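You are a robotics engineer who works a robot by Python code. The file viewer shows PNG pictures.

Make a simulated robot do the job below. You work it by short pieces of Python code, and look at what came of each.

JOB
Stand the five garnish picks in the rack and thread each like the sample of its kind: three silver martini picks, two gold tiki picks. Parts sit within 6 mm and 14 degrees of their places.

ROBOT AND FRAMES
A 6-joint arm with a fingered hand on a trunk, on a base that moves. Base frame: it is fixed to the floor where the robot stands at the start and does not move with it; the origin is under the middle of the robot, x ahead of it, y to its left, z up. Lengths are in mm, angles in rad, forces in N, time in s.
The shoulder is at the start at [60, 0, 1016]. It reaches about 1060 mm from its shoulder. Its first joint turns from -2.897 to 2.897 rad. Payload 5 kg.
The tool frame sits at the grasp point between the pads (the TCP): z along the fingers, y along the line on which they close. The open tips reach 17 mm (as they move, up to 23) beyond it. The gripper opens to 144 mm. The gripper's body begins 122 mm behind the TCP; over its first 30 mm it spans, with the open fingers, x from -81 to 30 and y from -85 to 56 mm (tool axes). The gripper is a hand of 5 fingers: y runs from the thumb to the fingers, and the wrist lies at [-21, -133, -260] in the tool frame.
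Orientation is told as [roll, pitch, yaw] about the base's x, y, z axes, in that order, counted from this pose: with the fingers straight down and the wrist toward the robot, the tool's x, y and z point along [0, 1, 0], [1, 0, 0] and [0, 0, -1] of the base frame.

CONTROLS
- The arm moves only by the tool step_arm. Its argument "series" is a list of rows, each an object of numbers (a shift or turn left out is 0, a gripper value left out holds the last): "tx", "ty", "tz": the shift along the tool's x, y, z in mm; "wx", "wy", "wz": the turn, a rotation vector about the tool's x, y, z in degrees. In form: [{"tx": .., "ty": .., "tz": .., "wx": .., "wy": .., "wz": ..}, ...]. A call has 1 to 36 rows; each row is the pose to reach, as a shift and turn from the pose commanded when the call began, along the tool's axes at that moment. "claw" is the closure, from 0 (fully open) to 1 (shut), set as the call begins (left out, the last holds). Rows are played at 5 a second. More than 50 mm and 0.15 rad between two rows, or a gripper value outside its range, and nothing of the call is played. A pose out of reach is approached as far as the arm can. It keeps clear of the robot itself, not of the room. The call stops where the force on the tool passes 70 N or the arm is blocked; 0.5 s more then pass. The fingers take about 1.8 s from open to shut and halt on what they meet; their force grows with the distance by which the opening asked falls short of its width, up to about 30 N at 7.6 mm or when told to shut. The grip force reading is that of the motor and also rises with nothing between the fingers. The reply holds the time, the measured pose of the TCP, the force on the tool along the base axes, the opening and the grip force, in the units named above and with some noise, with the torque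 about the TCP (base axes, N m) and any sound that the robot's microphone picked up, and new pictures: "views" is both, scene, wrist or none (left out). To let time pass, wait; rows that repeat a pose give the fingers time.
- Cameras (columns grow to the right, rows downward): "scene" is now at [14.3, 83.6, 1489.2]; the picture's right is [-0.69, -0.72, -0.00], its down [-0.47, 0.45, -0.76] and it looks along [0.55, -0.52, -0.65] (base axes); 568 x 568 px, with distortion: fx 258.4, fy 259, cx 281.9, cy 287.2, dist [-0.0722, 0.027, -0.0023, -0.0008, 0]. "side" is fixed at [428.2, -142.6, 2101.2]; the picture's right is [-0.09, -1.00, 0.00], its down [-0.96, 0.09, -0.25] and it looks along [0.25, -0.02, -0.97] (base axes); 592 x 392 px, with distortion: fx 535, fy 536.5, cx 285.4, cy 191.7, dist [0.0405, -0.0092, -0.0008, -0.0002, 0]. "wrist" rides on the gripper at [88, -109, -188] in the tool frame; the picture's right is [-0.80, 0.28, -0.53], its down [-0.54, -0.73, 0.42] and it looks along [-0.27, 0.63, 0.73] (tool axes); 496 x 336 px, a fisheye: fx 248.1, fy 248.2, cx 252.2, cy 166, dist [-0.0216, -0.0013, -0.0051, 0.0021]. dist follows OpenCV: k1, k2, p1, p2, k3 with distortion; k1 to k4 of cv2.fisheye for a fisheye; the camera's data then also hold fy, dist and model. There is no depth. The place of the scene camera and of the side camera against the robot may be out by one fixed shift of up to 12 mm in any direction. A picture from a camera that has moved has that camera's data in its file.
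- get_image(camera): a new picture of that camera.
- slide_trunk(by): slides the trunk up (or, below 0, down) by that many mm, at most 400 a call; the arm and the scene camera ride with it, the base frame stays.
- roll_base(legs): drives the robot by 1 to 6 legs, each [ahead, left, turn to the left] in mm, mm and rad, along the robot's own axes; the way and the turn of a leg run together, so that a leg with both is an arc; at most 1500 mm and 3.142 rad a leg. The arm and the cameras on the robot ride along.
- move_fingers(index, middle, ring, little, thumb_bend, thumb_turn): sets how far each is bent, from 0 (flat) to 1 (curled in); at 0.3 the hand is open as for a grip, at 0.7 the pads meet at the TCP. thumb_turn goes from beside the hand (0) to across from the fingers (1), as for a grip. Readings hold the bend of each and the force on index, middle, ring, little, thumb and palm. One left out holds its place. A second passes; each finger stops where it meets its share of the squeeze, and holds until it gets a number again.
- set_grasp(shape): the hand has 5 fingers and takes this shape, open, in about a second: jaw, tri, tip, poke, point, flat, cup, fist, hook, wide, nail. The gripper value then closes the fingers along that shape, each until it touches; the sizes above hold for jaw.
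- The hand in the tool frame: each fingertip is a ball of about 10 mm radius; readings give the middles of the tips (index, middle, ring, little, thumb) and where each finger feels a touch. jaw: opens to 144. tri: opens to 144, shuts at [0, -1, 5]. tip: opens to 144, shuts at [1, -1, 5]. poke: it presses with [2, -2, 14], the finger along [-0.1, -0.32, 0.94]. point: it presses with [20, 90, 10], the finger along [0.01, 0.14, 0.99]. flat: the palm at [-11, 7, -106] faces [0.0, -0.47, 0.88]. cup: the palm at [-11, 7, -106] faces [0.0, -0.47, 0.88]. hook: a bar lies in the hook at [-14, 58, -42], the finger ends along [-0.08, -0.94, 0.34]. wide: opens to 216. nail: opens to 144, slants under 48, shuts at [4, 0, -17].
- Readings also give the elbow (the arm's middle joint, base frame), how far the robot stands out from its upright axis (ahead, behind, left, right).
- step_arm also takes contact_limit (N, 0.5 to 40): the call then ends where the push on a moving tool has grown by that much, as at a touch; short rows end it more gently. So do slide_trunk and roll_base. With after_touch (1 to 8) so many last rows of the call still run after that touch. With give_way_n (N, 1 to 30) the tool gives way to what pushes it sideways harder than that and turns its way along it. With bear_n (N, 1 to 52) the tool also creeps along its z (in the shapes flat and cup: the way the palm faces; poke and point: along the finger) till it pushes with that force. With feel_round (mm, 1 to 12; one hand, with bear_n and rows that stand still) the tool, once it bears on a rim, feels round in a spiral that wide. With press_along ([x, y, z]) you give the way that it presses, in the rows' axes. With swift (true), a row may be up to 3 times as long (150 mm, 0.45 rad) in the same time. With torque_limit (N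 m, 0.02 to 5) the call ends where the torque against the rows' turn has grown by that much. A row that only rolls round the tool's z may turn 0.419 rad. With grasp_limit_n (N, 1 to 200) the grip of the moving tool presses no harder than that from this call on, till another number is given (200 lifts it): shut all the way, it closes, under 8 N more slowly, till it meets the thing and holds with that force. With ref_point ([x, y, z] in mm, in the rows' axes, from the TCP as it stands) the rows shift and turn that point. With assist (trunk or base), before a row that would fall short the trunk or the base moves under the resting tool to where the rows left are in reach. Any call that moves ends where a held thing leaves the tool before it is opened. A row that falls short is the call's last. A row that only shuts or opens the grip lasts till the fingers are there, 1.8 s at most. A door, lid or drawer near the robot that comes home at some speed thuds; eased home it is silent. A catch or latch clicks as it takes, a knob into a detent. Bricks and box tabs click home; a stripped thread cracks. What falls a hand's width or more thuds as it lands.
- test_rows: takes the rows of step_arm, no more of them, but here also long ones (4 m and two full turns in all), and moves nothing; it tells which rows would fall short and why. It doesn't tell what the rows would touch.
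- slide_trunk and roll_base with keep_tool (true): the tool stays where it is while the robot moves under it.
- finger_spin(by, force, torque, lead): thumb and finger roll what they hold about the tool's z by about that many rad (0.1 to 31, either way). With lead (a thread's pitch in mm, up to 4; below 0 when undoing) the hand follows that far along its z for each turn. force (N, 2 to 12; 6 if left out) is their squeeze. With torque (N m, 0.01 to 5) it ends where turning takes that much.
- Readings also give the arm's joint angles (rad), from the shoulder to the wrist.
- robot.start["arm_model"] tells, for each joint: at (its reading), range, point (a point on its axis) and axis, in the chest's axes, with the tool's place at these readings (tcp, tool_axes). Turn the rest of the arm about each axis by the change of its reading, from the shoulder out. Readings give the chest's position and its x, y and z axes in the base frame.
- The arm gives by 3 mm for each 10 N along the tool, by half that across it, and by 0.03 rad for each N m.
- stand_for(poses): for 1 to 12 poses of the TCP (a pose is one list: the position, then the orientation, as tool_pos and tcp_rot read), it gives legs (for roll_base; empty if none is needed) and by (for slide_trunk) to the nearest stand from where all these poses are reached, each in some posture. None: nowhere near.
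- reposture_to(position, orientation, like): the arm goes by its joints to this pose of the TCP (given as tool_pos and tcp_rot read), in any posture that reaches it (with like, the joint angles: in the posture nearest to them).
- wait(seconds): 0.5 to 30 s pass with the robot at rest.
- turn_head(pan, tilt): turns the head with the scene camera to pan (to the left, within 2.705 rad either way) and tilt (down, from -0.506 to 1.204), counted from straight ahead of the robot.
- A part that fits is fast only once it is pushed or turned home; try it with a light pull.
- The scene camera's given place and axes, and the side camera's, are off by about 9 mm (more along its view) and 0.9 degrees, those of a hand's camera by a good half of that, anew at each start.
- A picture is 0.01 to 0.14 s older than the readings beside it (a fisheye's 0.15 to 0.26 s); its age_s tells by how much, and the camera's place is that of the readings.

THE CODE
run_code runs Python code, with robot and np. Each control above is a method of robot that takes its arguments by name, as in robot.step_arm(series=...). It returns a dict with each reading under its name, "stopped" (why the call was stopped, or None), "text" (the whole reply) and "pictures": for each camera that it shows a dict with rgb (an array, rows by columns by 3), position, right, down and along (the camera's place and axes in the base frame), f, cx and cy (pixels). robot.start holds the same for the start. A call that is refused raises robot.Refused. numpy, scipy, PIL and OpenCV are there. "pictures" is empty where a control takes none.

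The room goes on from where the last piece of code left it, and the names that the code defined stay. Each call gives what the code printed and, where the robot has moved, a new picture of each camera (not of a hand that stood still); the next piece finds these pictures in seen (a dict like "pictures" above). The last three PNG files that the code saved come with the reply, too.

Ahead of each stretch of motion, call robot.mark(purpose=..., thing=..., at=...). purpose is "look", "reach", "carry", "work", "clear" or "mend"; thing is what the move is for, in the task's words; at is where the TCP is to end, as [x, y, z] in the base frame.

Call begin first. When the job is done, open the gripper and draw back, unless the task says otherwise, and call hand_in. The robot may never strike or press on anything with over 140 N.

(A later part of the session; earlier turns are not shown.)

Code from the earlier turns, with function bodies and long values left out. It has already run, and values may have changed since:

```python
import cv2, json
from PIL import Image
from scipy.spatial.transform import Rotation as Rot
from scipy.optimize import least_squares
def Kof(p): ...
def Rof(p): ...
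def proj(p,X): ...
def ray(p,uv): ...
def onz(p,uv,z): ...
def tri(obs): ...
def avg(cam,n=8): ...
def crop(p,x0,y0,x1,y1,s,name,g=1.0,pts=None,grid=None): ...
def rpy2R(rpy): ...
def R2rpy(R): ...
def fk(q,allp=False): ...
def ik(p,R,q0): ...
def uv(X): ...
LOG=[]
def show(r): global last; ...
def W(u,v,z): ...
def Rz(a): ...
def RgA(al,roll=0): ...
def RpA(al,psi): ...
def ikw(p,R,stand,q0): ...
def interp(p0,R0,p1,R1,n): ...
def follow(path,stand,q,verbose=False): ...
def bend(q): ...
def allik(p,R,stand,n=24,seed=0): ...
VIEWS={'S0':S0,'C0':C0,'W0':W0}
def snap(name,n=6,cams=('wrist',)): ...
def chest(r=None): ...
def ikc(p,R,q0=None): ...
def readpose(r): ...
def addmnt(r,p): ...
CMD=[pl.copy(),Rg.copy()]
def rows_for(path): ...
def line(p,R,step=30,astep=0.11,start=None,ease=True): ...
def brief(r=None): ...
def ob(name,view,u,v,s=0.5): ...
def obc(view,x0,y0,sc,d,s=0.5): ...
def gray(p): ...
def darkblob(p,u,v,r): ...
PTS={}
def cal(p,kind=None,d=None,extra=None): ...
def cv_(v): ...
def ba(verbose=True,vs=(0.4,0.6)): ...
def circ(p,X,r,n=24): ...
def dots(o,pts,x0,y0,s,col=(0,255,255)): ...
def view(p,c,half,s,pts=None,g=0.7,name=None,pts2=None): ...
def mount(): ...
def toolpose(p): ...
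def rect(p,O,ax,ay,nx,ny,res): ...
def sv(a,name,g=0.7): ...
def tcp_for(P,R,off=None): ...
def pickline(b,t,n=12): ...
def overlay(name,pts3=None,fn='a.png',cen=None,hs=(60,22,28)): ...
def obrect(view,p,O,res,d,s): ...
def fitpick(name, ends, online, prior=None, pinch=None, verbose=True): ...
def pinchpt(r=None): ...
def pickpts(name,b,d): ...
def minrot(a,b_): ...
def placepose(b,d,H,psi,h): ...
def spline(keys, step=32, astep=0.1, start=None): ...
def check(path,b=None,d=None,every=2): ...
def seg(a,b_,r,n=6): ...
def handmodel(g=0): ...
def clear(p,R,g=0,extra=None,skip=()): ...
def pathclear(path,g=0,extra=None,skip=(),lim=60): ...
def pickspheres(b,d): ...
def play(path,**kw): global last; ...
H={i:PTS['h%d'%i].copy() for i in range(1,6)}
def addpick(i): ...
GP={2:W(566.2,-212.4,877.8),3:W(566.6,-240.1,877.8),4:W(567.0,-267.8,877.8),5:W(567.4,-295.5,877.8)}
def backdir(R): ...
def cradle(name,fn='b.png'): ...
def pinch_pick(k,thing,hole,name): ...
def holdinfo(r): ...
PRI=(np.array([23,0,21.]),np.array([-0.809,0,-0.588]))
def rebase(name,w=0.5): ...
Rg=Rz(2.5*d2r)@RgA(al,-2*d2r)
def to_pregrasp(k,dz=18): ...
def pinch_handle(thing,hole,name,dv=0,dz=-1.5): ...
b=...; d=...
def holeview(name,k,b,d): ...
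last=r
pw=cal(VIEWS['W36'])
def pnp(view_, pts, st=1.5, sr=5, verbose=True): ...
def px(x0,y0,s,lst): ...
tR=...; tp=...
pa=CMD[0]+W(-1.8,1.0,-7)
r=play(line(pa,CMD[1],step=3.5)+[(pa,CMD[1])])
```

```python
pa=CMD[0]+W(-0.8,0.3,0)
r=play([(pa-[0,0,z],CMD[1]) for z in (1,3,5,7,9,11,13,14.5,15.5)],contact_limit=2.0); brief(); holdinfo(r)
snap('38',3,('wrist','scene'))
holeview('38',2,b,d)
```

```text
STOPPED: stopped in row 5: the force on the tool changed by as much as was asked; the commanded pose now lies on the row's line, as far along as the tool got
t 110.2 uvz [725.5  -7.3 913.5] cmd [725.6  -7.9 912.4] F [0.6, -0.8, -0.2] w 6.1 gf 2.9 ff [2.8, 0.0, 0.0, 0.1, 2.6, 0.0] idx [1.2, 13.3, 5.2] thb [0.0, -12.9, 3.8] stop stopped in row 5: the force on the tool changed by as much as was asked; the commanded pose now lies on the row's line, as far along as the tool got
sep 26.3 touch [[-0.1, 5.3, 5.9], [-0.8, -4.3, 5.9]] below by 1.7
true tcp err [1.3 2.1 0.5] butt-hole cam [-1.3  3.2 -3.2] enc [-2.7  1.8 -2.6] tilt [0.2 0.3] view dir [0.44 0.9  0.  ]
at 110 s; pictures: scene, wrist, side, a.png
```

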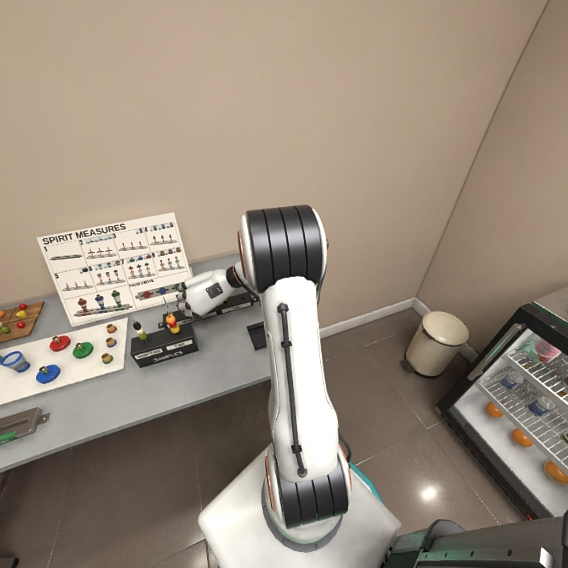

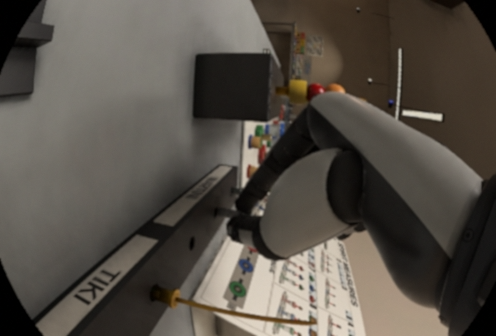

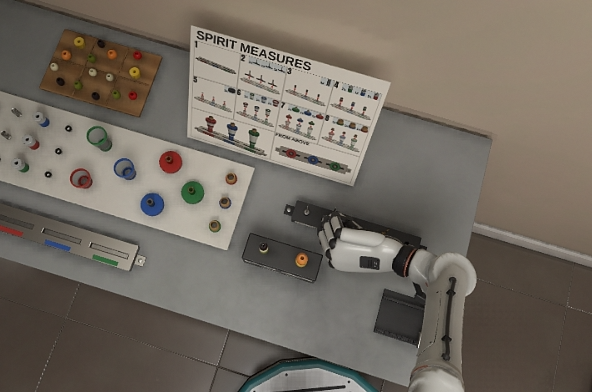

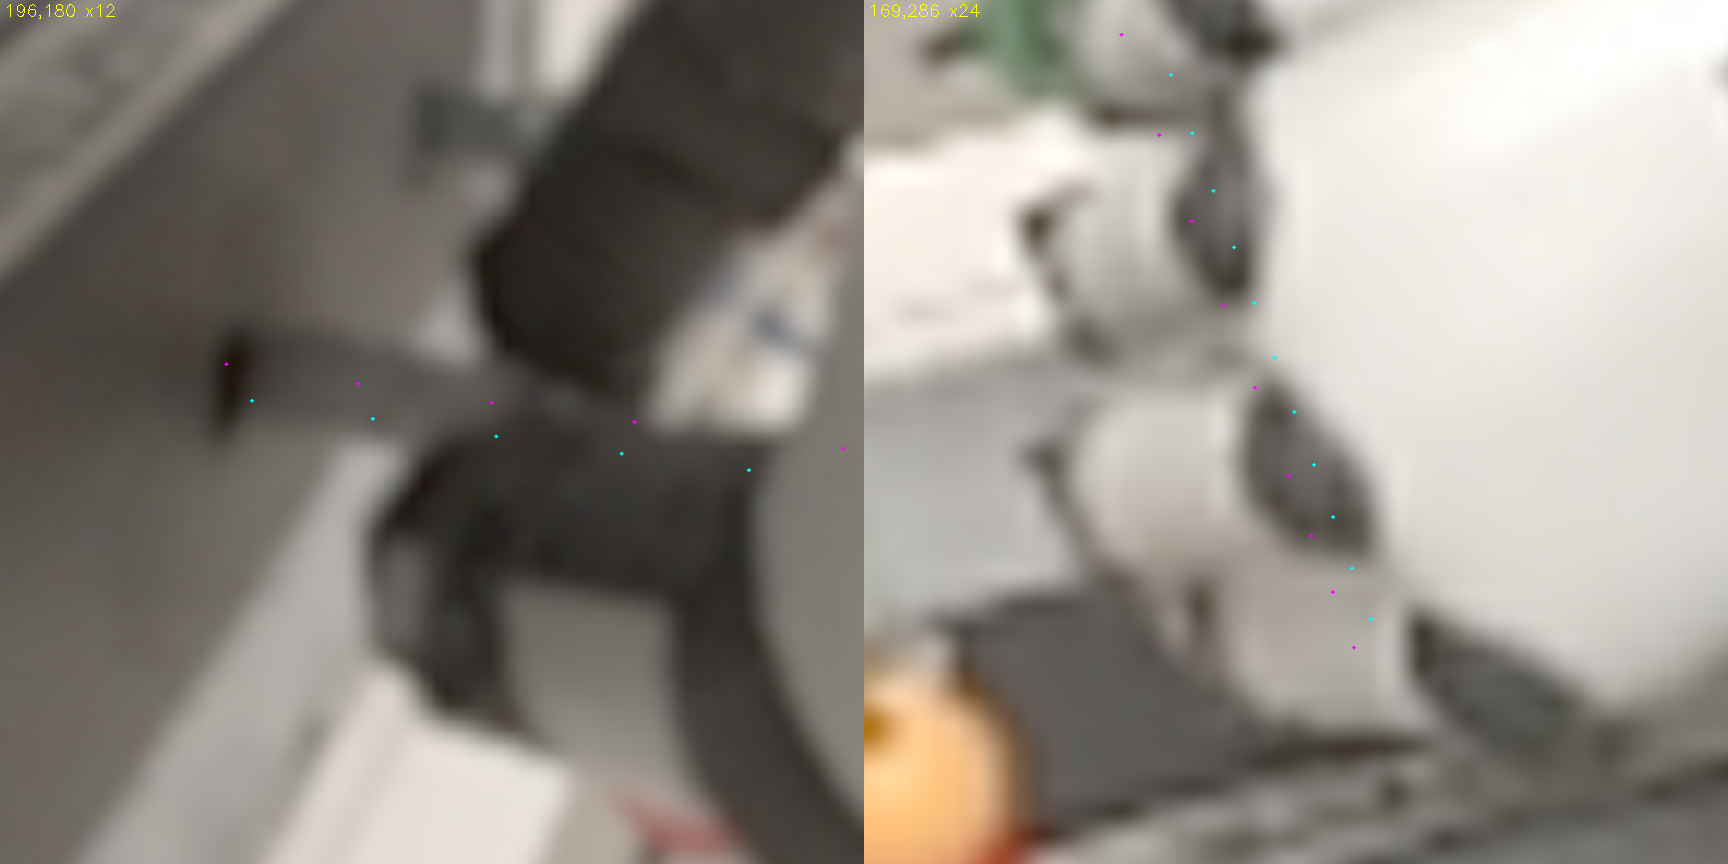

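```python
snap('38',8,('wrist',))
pw=cal(VIEWS['W38'])
crop(VIEWS['W38'],130,175,270,315,8,'a.png',0.45,pts=proj(pw,[H[1],H[2],H[3],H[4],PTS['dB'],PTS['dG']]))
o=[]
for nm in ('W36','W37','W38'):
    a=crop(VIEWS[nm],198,196,246,226,12,None,1.0).astype(np.float32); a=(a-20)*3.0; o.append(np.clip(a,0,255))
Image.fromarray(np.hstack(o).astype(np.uint8)).save('b.png')
```

```text
at 110 s; pictures: a.png, b.png
```

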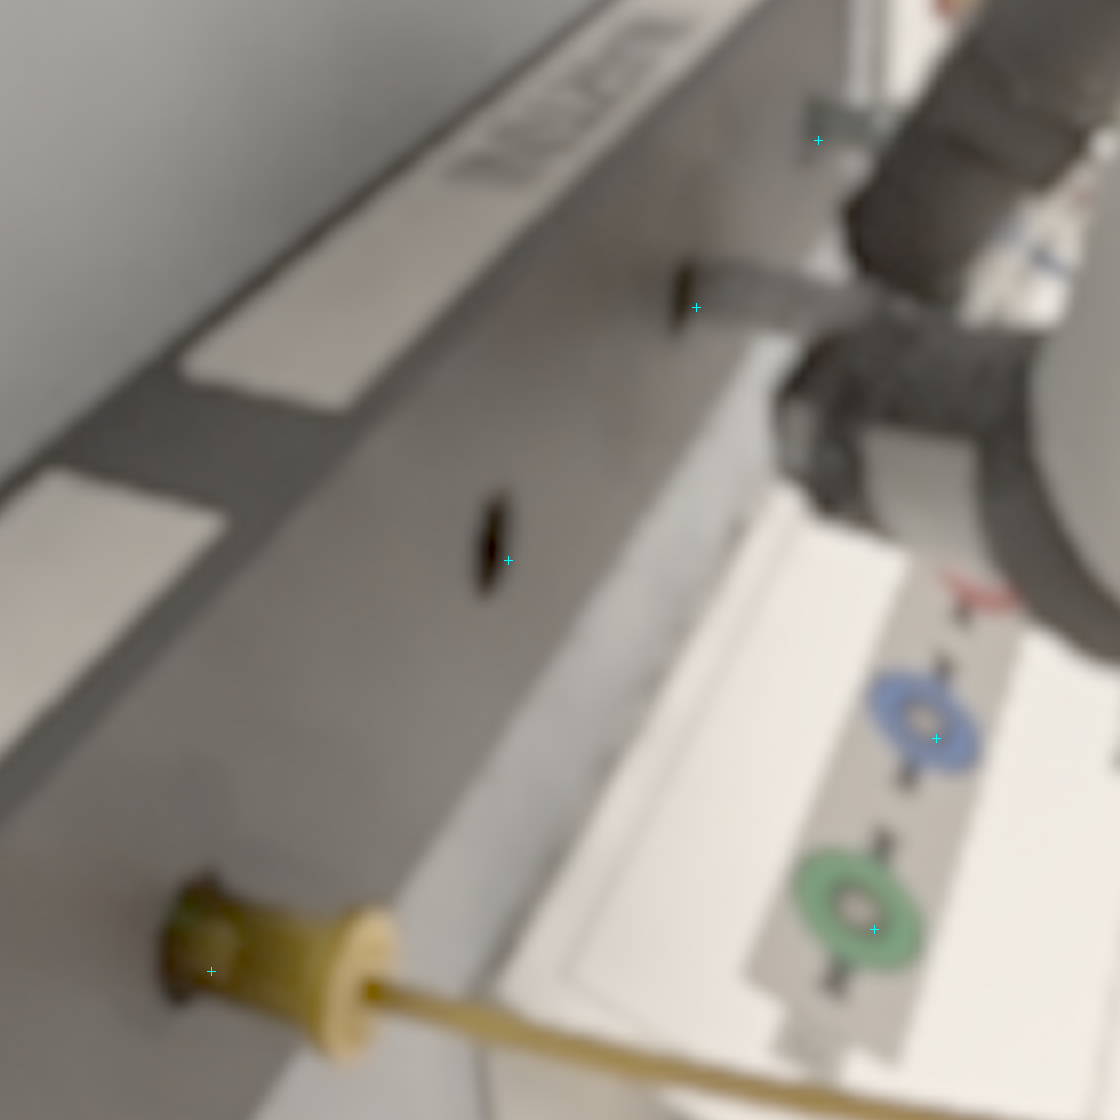

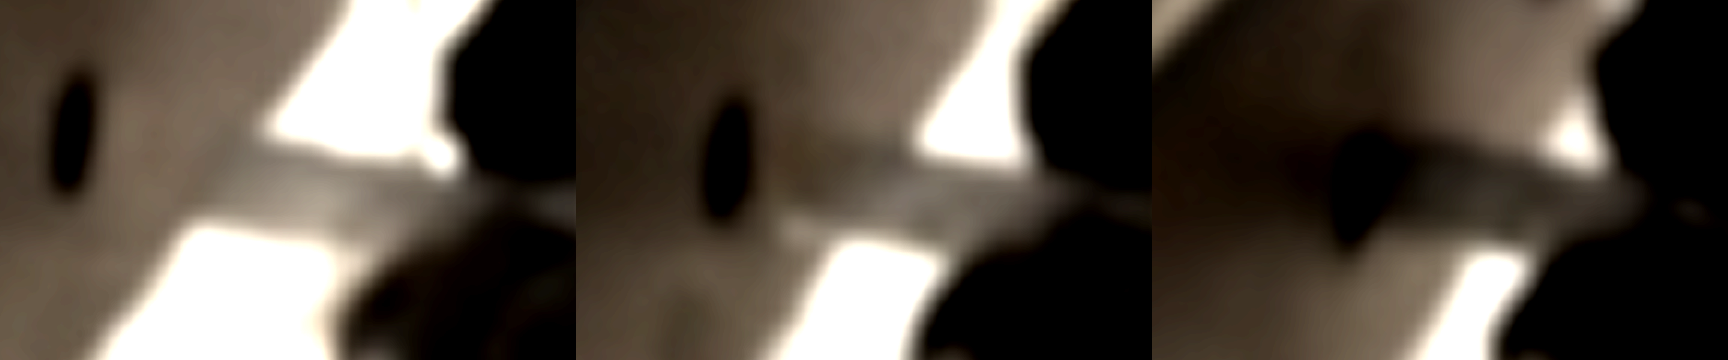

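```python
q,tp,tR=pnp('W38',px(130,175,8,[(H[2],686,297,.6),(H[3],494,545,.4),(H[4],196,937,.5),(PTS['dB'],924,720,.4),(PTS['dG'],858,909,.4)]))
print('butt-hole',uv(tp+tR@b-H[2])[0].round(1))
print(LOG[-1]['wrist_force'],LOG[-1]['text'])
```

```text
pnp [ 1.6 -0.1 -2.4 -5.6  0.6 -3.7] res [[-0.4, -0.6], [-0.0, -0.5], [0.1, 0.5], [-0.1, 0.3], [0.3, 0.3]] tcp shift [ 0.4 -2.5  2.4]
butt-hole [-0.8  0.8 -0.8]
[0.6, -0.8, -0.2] t: 110.2
tool_pos: [663.3, -293.9, 913.5]
tcp_rot: [-0.937, -0.109, 1.773]
wrist_force: [0.6, -0.8, -0.2]
ft_torque: [0.03, 0.01, 0.01]
grip_width: 6.1
grip_force: 2.9
shape: tip
bend: [0.67, 0.97, 0.99, 1.0, 0.68, 1.0]
finger forces: [2.8, 0.0, 0.0, 0.1, 2.6, 0.0]
fingertips: [[1.2, 13.3, 5.2], [-11.9, -4.1, -75.9], [-35.2, -8.2, -86.4], [-52.4, -10.5, -94.7], [0.0, -12.9, 3.8]]
touch: [[-0.1, 5.3, 5.9], -, -, -, [-0.8, -4.3, 5.9]]
joint angles: [0.559, 0.41, 0.0, 1.922, -1.428, -1.517, 0.232]
elbow: [223.2, -310.4, 1323.2]
joints allow a turn about the tool's z of: [3.491, -1.745]
trunk travel left (down, up): [-425.0, 165.0]
robot x, y, heading: [15.3, -217.2, 0.002]
stands out: [674.0, 319.0, 319.0, 333.0]
chest position: [16.3, -216.2, 1016.3]
chest axes: [[1.0, 0.0, -0.001], [0.0, 1.0, 0.0002], [0.001, -0.0002, 1.0]]
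head pan, tilt: [-0.761, 0.712]
stopped in row 5: the force on the tool changed by as much as was asked; the commanded pose now lies on the row's line, as far along as the tool got
at 110 s; pictures: none, as the robot has not moved
```

```python
robot.mark(purpose='mend',thing='second silver martini pick',at=(CMD[0]+[0,0,-10]).round(1).tolist())
p0=CMD[0].copy(); pa=p0+W(0.1,-2.0,0)
r=play([(p0+[0,0,2],CMD[1]),(pa+[0,0,2.5],CMD[1])]+[(pa-[0,0,z],CMD[1]) for z in (-1,1,3,5,7,9,10.5)],contact_limit=2.0); brief(); holdinfo(r)
snap('39',4,('wrist','scene'))
holeview('39',2,b,d)
```

```text
t 112.4 uvz [726.2  -9.  904.1] cmd [725.7  -9.9 901.9] F [-0.8, -0.2, 1.3] w 6.5 gf 3.3 ff [3.1, 0.0, 0.0, 0.0, 2.8, 0.0] idx [1.2, 13.3, 5.2] thb [1.3, -12.3, 4.3] stop None
sep 25.6 touch [[1.3, 5.8, 6.0], [0.0, -3.8, 5.0]] below by 1.0
true tcp err [0.6 0.2 1.8] butt-hole cam [ -2.   -0.6 -12.4] enc [ -2.   0. -12.] tilt [0.3 0.3] view dir [0.43 0.9  0.  ]
at 112 s; pictures: scene, wrist, side, a.png
```

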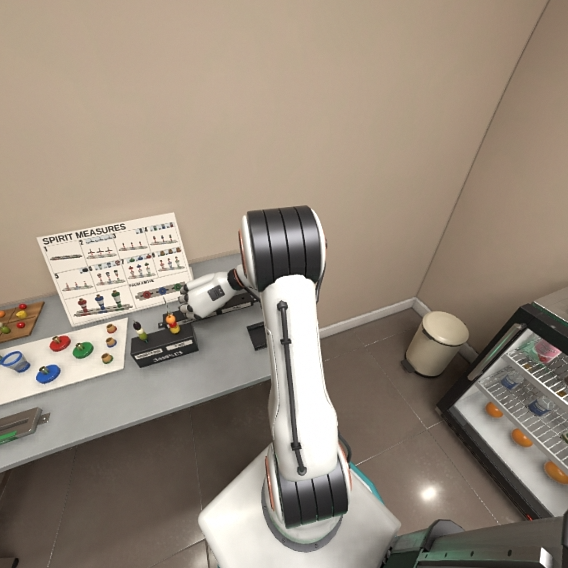

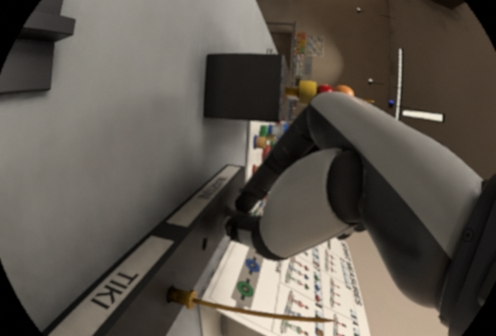

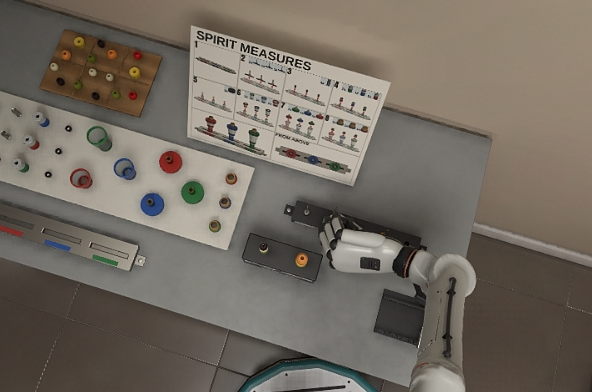

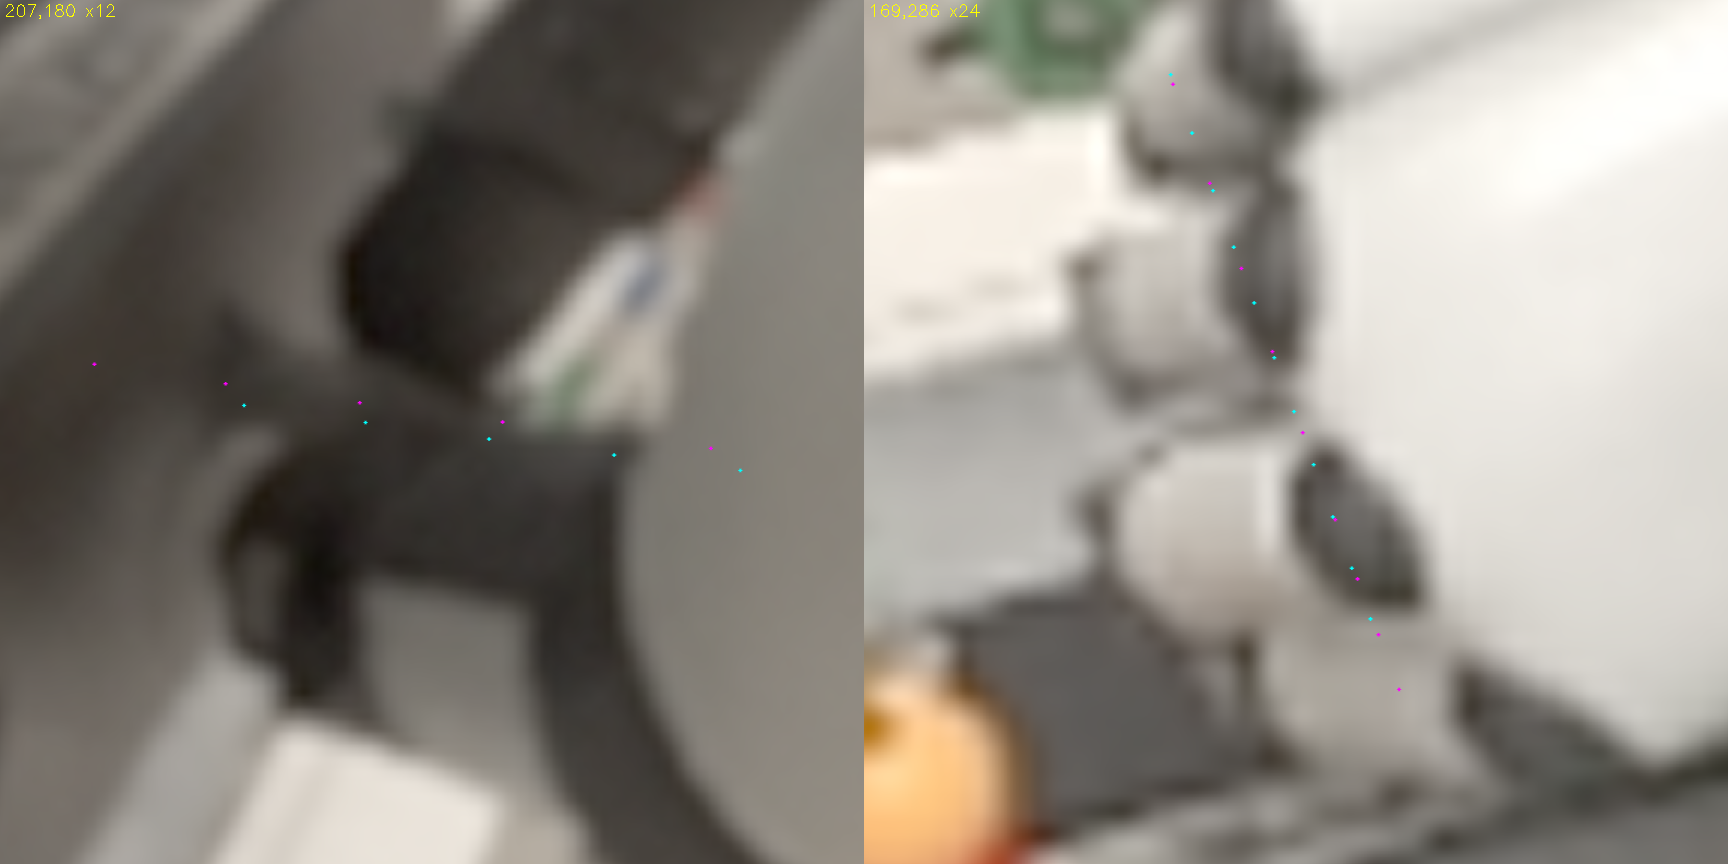

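```python
snap('39',10,('wrist',))
o=[]
for nm in ('W34','W36','W38','W39'):
    a=crop(VIEWS[nm],208,192,270,230,14,None,0.5); o.append(a)
Image.fromarray(np.vstack([np.hstack(o[:2]),np.hstack(o[2:])])).save('b.png')
```

```text
at 112 s; pictures: b.png
```

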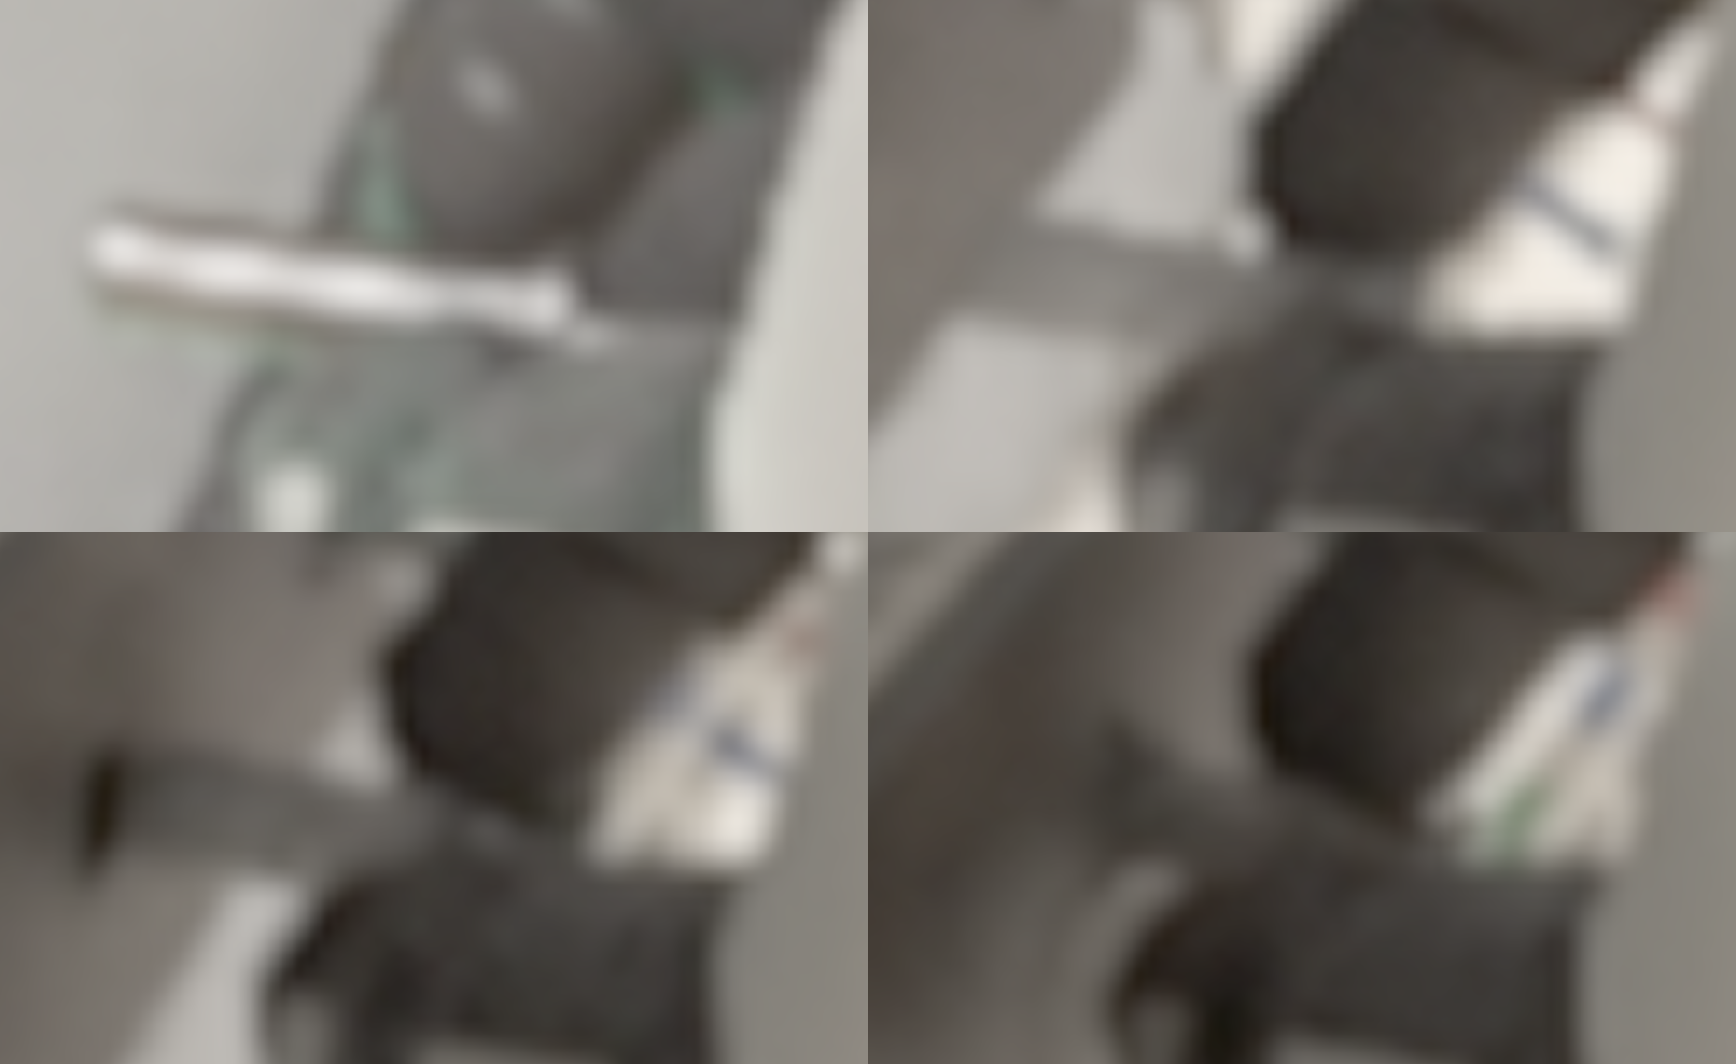

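```python
addpick(2); rebase('39',0.4)
GP[4]=W(545.3,-265.8,879.0)
def to_pregrasp(k,dz=18):
    p0,R0=CMD; pg=tcp_for(GP[k]+[0,0,dz],Rg)
    k0=(p0+backdir(R0)*12+[0,0,12],R0); k1=(p0+backdir(R0)*42+[0,0,40],R0)
    it=interp(k1[0],R0,pg,Rg,10)
    k2=(it[4][0]*[1,1,0]+[0,0,965],it[2][1])
    return [k0,k1,k2,(pg+[0,0,30],Rg),(pg,Rg)]
keys=to_pregrasp(4); path=spline(keys,step=30,astep=0.11); check(path); o=pathclear(path[2:],5)
def leave_and_reach(thing,nextthing,k,name,w=11.5):
    robot.mark(purpose='clear',thing=thing,at=keys[1][0].round(1).tolist())
    r=play([tuple(CMD)]*2+path[:2],claw=1-17/144,grasp_limit_n=200); brief()
    robot.mark(purpose='reach',thing=nextthing,at=tcp_for(GP[k],Rg).round(1).tolist())
    r=play(path[2:]+[path[-1]],claw=1-w/144); brief()
    snap(name,4,('wrist','scene','side'))
    overlay(name,None); cradle(name)
if min(o[k][0] for k in o if k.startswith(('pick','tiki','mart','block')))>8:
    leave_and_reach('second silver martini pick','third silver martini pick',4,'40')
```

```text
rows 21 ik worst 0.0 margin [2.07 1.44 0.55 0.89 0.51 0.79]
clearance {'tiki': (31, 0), 'tikitip': (49, 0), 'pick4': (29, 0), 'pick2': (28, 0), 'block': (18, 0), 'rack': (37, 0), 'table': (19, 18)}
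t 114.5 uvz [710.7 -24.  922.2] cmd [710.4 -22.3 923.3] F [0.1, 0.6, 0.0] w 17.9 gf 0.1 ff [0.1, 0.0, 0.0, 0.0, 0.0, 0.0] idx [0.6, 18.7, 6.2] thb [-0.1, -19.9, 4.0] stop None
t 118.7 uvz [ 548.6 -265.5  900.7] cmd [ 549.1 -265.2  900.6] F [0.5, 0.2, 0.1] w 11.6 gf 0.1 ff [0.0, 0.1, 0.1, 0.1, 0.1, 0.0] idx [1.4, 16.1, 6.2] thb [0.2, -16.9, 3.7] stop None
true tcp [ 548.4 -265.9  899.8] err [-0.7 -0.7 -0.8] rot err [1.  2.5 3.5]
at 119 s; pictures: scene, wrist, side, a.png, b.png
```

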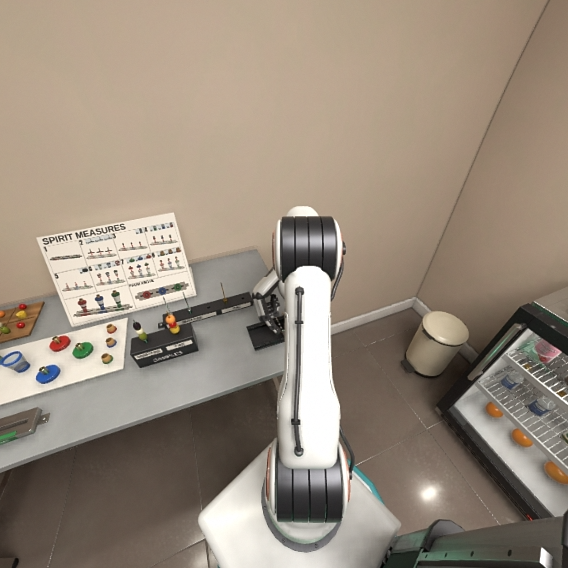

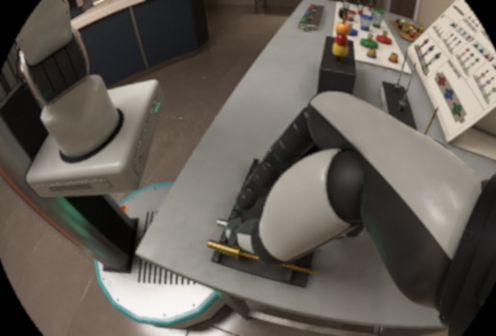

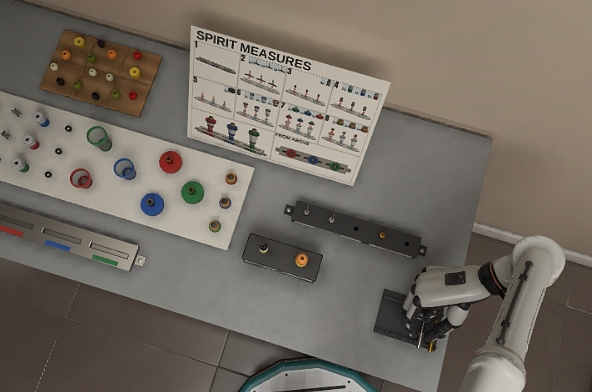

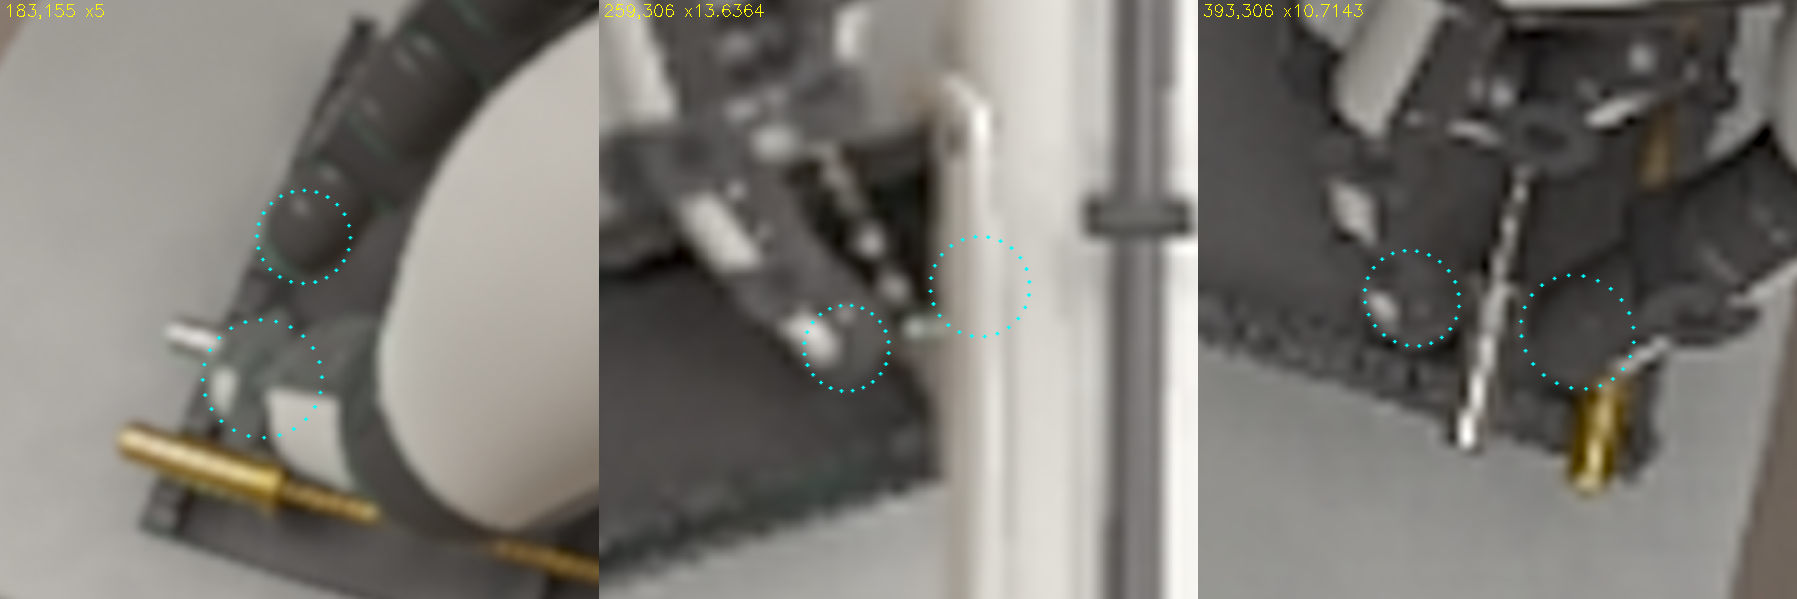

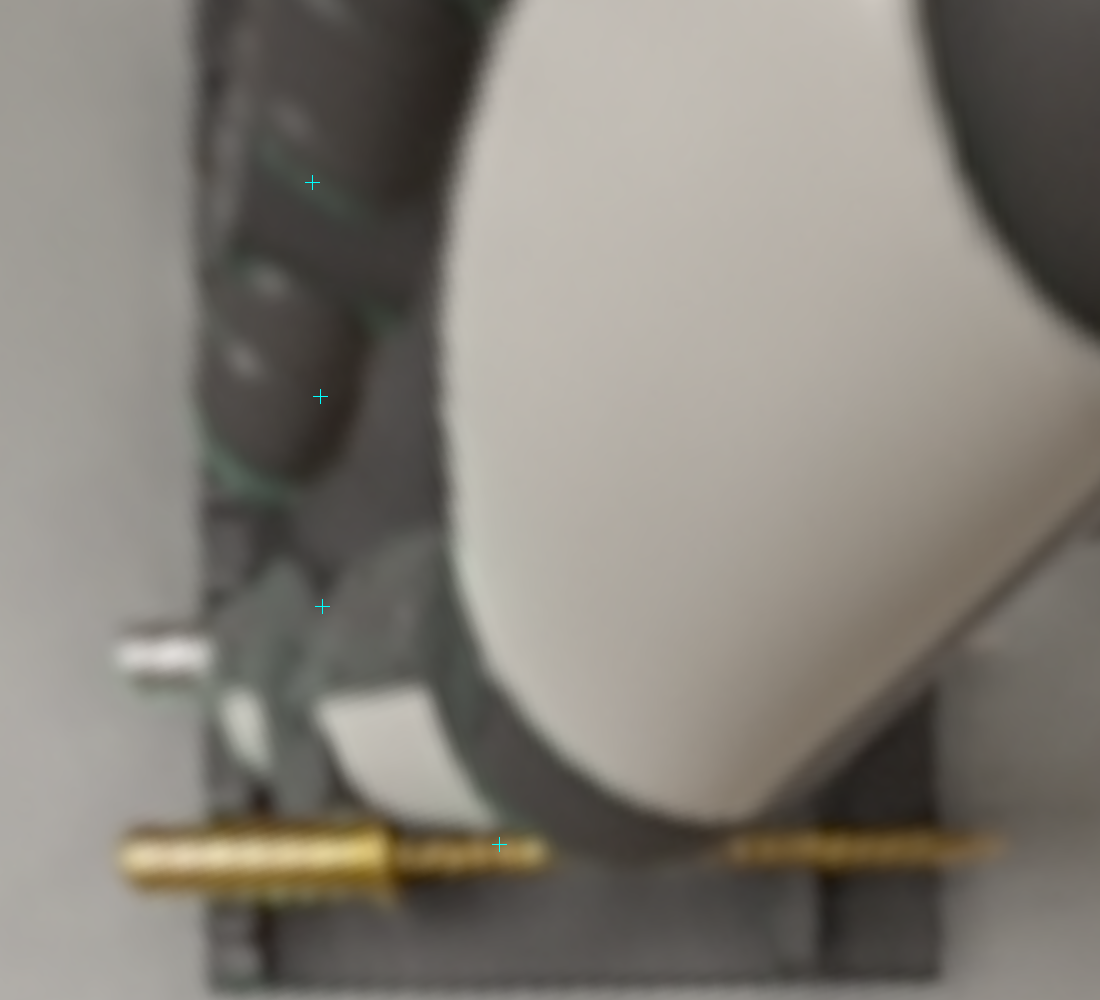

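```python
pa=CMD[0].copy()
path=[(pa+W(du,dv,dz),Rg) for du,dv,dz in ((0.5,0.4,-3.5),(1,1.0,-7),(1.2,1.8,-9.5),(1.2,2.6,-12),(1.2,3.3,-14.5),(1.2,3.6,-16.5),(1.2,3.6,-18))]
r=play(path,contact_limit=6); brief(); print(r.get('touch'))
snap('41',2,('wrist','scene','side'))
cradle('41')
if r['tool_pos'][2]<884.5:
    pinch_handle('third silver martini pick',3,'42',dv=-1.2,dz=-1.8)
```

```text
t 120.4 uvz [ 550.  -262.4  883.2] cmd [ 550.3 -261.6  882.6] F [-1.2, -1.5, 0.5] w 11.6 gf 0.0 ff [0.0, 0.0, 0.0, 0.0, 0.1, 0.0] idx [1.4, 16.1, 6.2] thb [0.2, -16.9, 3.7] stop None
None
t 121.2 uvz [ 549.4 -261.6  880.7] cmd [ 550.3 -262.8  880.8] F [0.1, 1.2, 3.7] w 11.7 gf 0.1 ff [3.1, 0.0, 0.0, 0.0, 0.5, 0.1] idx [1.4, 16.1, 6.2] thb [0.2, -16.9, 3.7] stop None
t 122.4 uvz [ 550.6 -260.8  879.8] cmd [ 550.3 -262.8  880.8] F [0.0, -0.9, 0.7] w 10.4 gf 3.5 ff [1.8, 0.0, 0.0, 0.0, 2.4, 0.0] idx [1.9, 12.4, 4.7] thb [-1.0, -14.7, 3.1] stop None
sep 27.3 touch [[-1.1, 3.7, 4.6], [-1.6, -6.2, 5.1]] below by 1.8
t 123.5 uvz [ 550.3 -262.5  901. ] cmd [ 550.3 -262.8  900.8] F [0.1, -0.5, -0.4] w 10.4 gf 3.6 ff [1.7, 0.0, 0.0, 0.0, 1.7, 0.1] idx [1.9, 12.4, 4.7] thb [-1.0, -14.7, 3.1] stop None
sep 27.3 touch [[-1.7, 4.0, 4.2], [-1.5, -5.5, 5.1]] below by 1.8
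true tcp [ 549.7 -262.9  901. ] err [-0.6 -0.1  0.2] rot err [-0.9 -4.2  3.9]
at 124 s; pictures: scene, wrist, side, b.png, a.png
```

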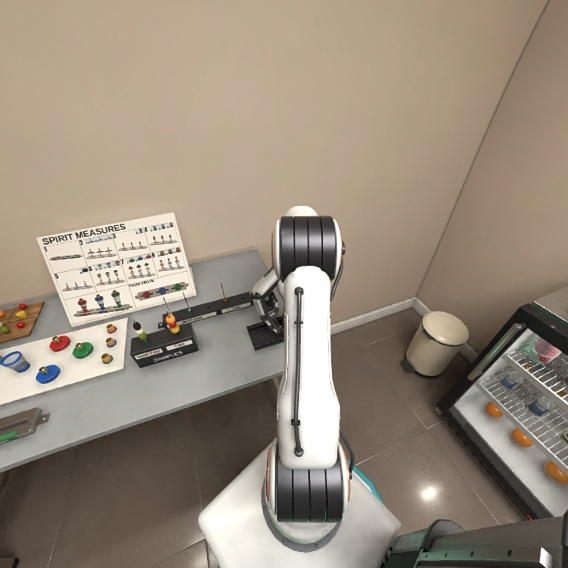

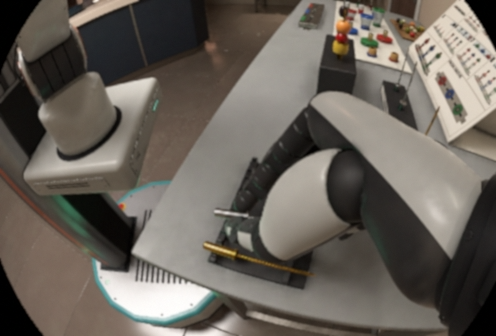

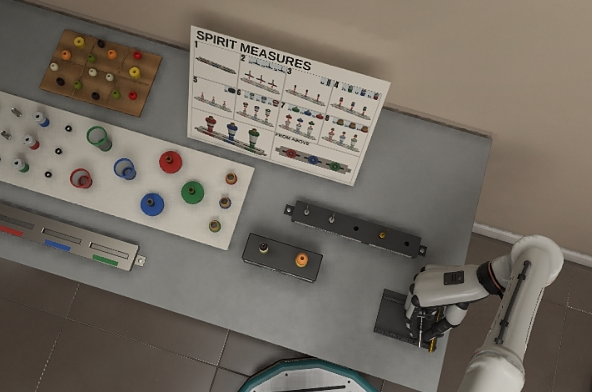

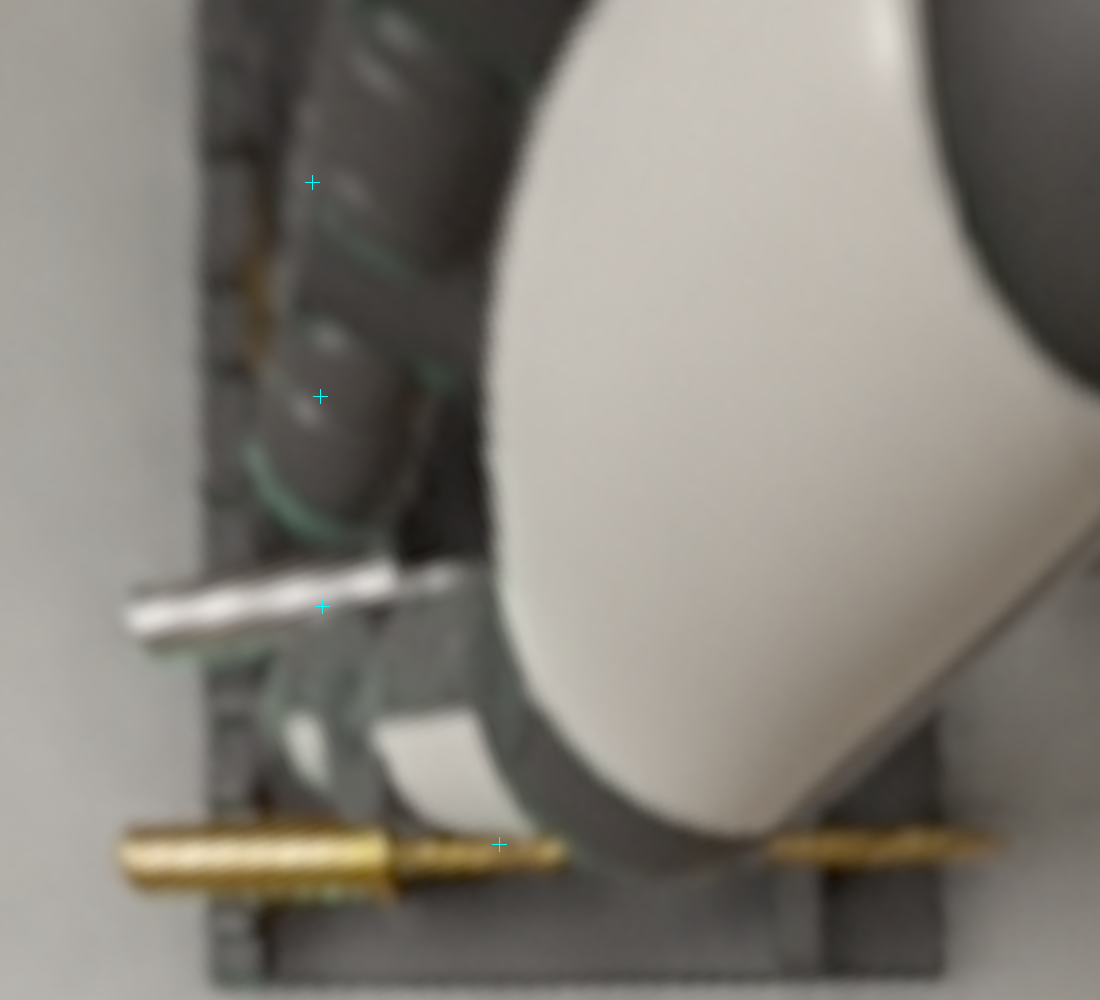

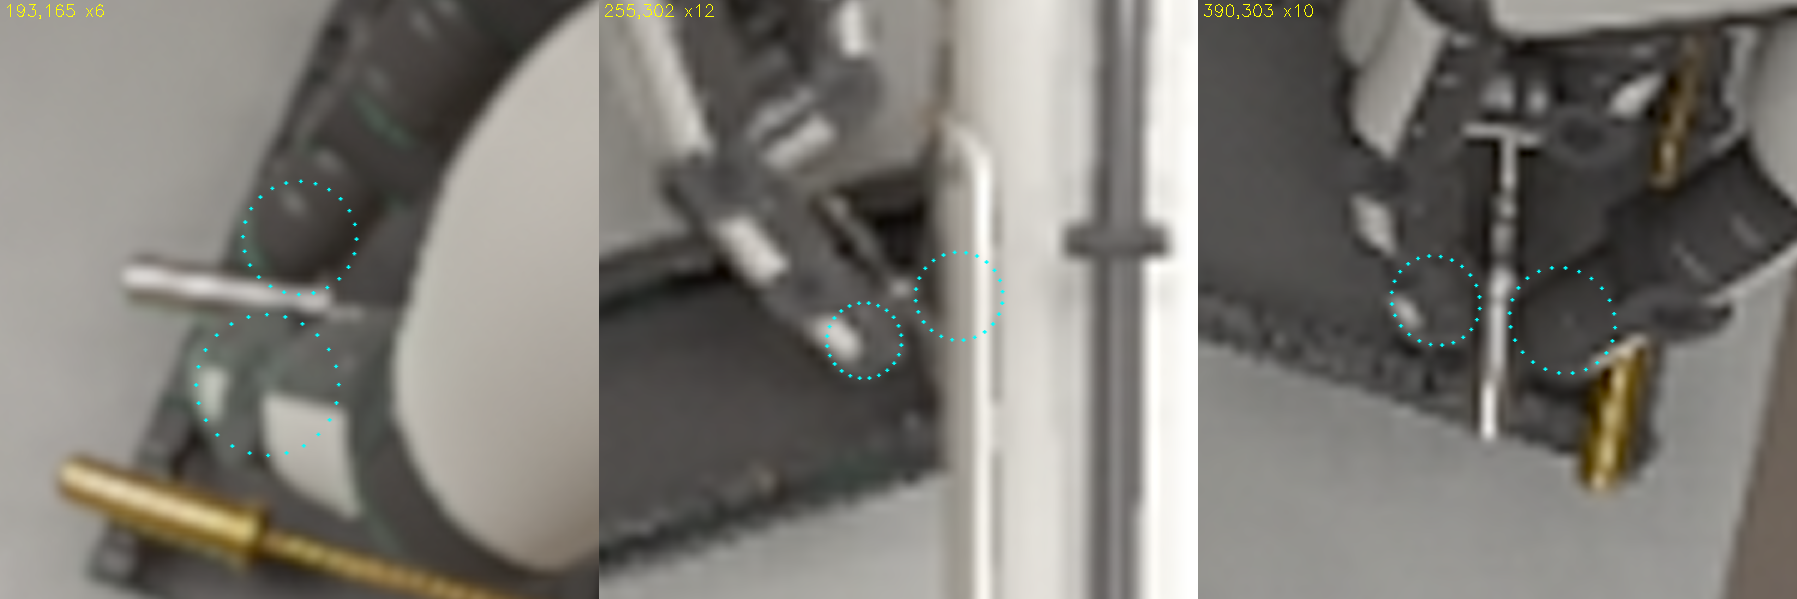

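```python
b,d=fitpick('42',[('W',0,213.0,211.8,0.5),('W',33.5,248.5,215.7,0.8),('C',33.5,280.1,326.2,0.7),('S',0,419,347,0.9),('S',33.5,420,331,0.9)],[('S',421,319,0.4),('C',275.5,320.5,0.5),('W',230.5,213.8,0.4)],prior=PRI,pinch=(pinchpt()+1.2*np.array([-.588,0,.809]),1.2,0.7))
for psi in (-10,0,8,16,24):
    pe,Re=placepose(b,d,H[3],psi,-11); print(psi,end=' '); pathclear([(pe,Re),(pe+backdir(Re)*40+[0,0,24],Re)],6,skip=('table','rack'))
pe,Re=placepose(b,d,H[3],8,10)
it=interp(CMD[0],CMD[1],pe,Re,10)
path=spline([(CMD[0]+[0,0,35],it[0][1]),(W(605,-160,965),it[6][1]),(pe+backdir(Re)*55+[0,0,28],Re),(pe+backdir(Re)*8+[0,0,10],Re),(pe,Re)],step=34,astep=0.112)
check(path,b,d,3); o=pathclear(path[1:],3,pickspheres(b,d))
```

```text
butt [22.36 -3.41 19.26] dir [-0.79  0.12 -0.6 ] res [ 1.  -0.2 -1.6  0.5 -0.6  1.  -0.4 -0.3 -0.1 -0.3  0.2  0.8 -0.4 -1.7 -0.3] sd [0.6 0.7 1.3 4.4 2. ]
-10 clearance {'tiki': (15, 1), 'tikitip': (27, 1), 'pick4': (25, 0), 'pick2': (11, 0), 'block': (17, 1)}
0 clearance {'tiki': (35, 1), 'tikitip': (48, 1), 'pick4': (18, 0), 'pick2': (15, 0), 'block': (15, 1)}
8 clearance {'tiki': (48, 1), 'pick4': (13, 0), 'pick2': (19, 0), 'block': (18, 0)}
16 clearance {'tiki': (59, 1), 'pick4': (9, 0), 'pick2': (22, 0), 'block': (23, 0)}
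24 clearance {'pick4': (2, 0), 'pick2': (27, 0), 'block': (27, 0)}
0 tcp [ 550. -263.  908.] butt [ 521. -268.  905.] cam [ 588. -363. 1116.] wrist [ 720. -382. 1115.] [ 0.77  0.59  1.51 -1.97 -2.24  2.12]
3 tcp [ 553. -257.  946.] butt [ 526. -261.  934.] cam [ 529. -368. 1151.] wrist [ 655. -388. 1187.] [ 0.82  0.36  1.67 -1.99 -2.05  1.81]
6 tcp [ 570. -222.  959.] butt [ 548. -225.  939.] cam [ 482. -344. 1139.] wrist [ 591. -366. 1213.] [ 0.84  0.15  1.88 -1.97 -1.78  1.46]
9 tcp [ 596. -174.  965.] butt [ 582. -176.  939.] cam [ 457. -305. 1100.] wrist [ 536. -332. 1204.] [ 0.81 -0.    2.09 -1.85 -1.52  1.07]
12 tcp [ 632. -118.  963.] butt [ 628. -119.  933.] cam [ 454. -257. 1027.] wrist [ 489. -291. 1151.] [ 0.76 -0.09  2.32 -1.55 -1.29  0.5 ]
15 tcp [701. -74. 947.] butt [703. -74. 918.] cam [ 515. -214.  977.] wrist [ 528. -252. 1103.] [ 0.63  0.07  2.29 -1.28 -1.17  0.15]
17 tcp [727. -69. 928.] butt [729. -68. 898.] cam [ 541. -209.  957.] wrist [ 554. -247. 1083.] [ 0.6   0.17  2.22 -1.25 -1.14  0.1 ]
rows 18 ik worst 0.0 margin [2.03 1.38 0.2  0.87 0.62 0.88]
clearance {'tiki': (49, 14), 'pick4': (16, 16), 'pick2': (21, 16), 'block': (33, 16), 'rack': (9, 16), 'table': (32, 16)}
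at 124 s; pictures: none, as the robot has not moved
```

```python
r=play(path+[path[-1]]); brief(); holdinfo(r)
snap('43',6,('wrist','scene')); addmnt(last,VIEWS['W43'])
holeview('43',3,b,d)
pw=cal(VIEWS['W43'])
LM=[H[1],H[2],H[3],H[4],H[5],PTS['dB'],PTS['dG'],PTS['dR'],PTS['sR'],PTS['sL']]
print(proj(pw,LM).round(1).tolist())
crop(VIEWS['W43'],140,130,310,336,6,'b.png',0.5,pts=proj(pw,LM))
```

```text
t 127.8 uvz [725.6 -69.4 929. ] cmd [726.9 -68.7 927.6] F [0.7, 1.3, -0.4] w 5.3 gf 3.4 ff [2.1, 0.0, 0.0, 0.1, 2.2, 0.1] idx [2.5, 11.8, 6.1] thb [1.0, -13.8, 4.8] stop None
sep 25.7 touch [[-1.6, 3.8, 6.2], [-1.2, -5.3, 5.5]] below by 2.2
true tcp err [-0.4 -0.2  1.2] butt-hole cam [-0.3 -0.3 11.2] enc [-1.2 -0.8 11.4] tilt [-0.1  0. ] view dir [0.79 0.61 0.  ]
[[230.9, 140.2], [218.7, 170.1], [202.9, 210.1], [183.5, 262.6], [161.8, 325.4], [251.6, 192.8], [245.9, 217.7], [256.7, 171.5], [125.2, 360.8], [224.2, 122.8]]
at 128 s; pictures: scene, wrist, side, a.png, b.png
```

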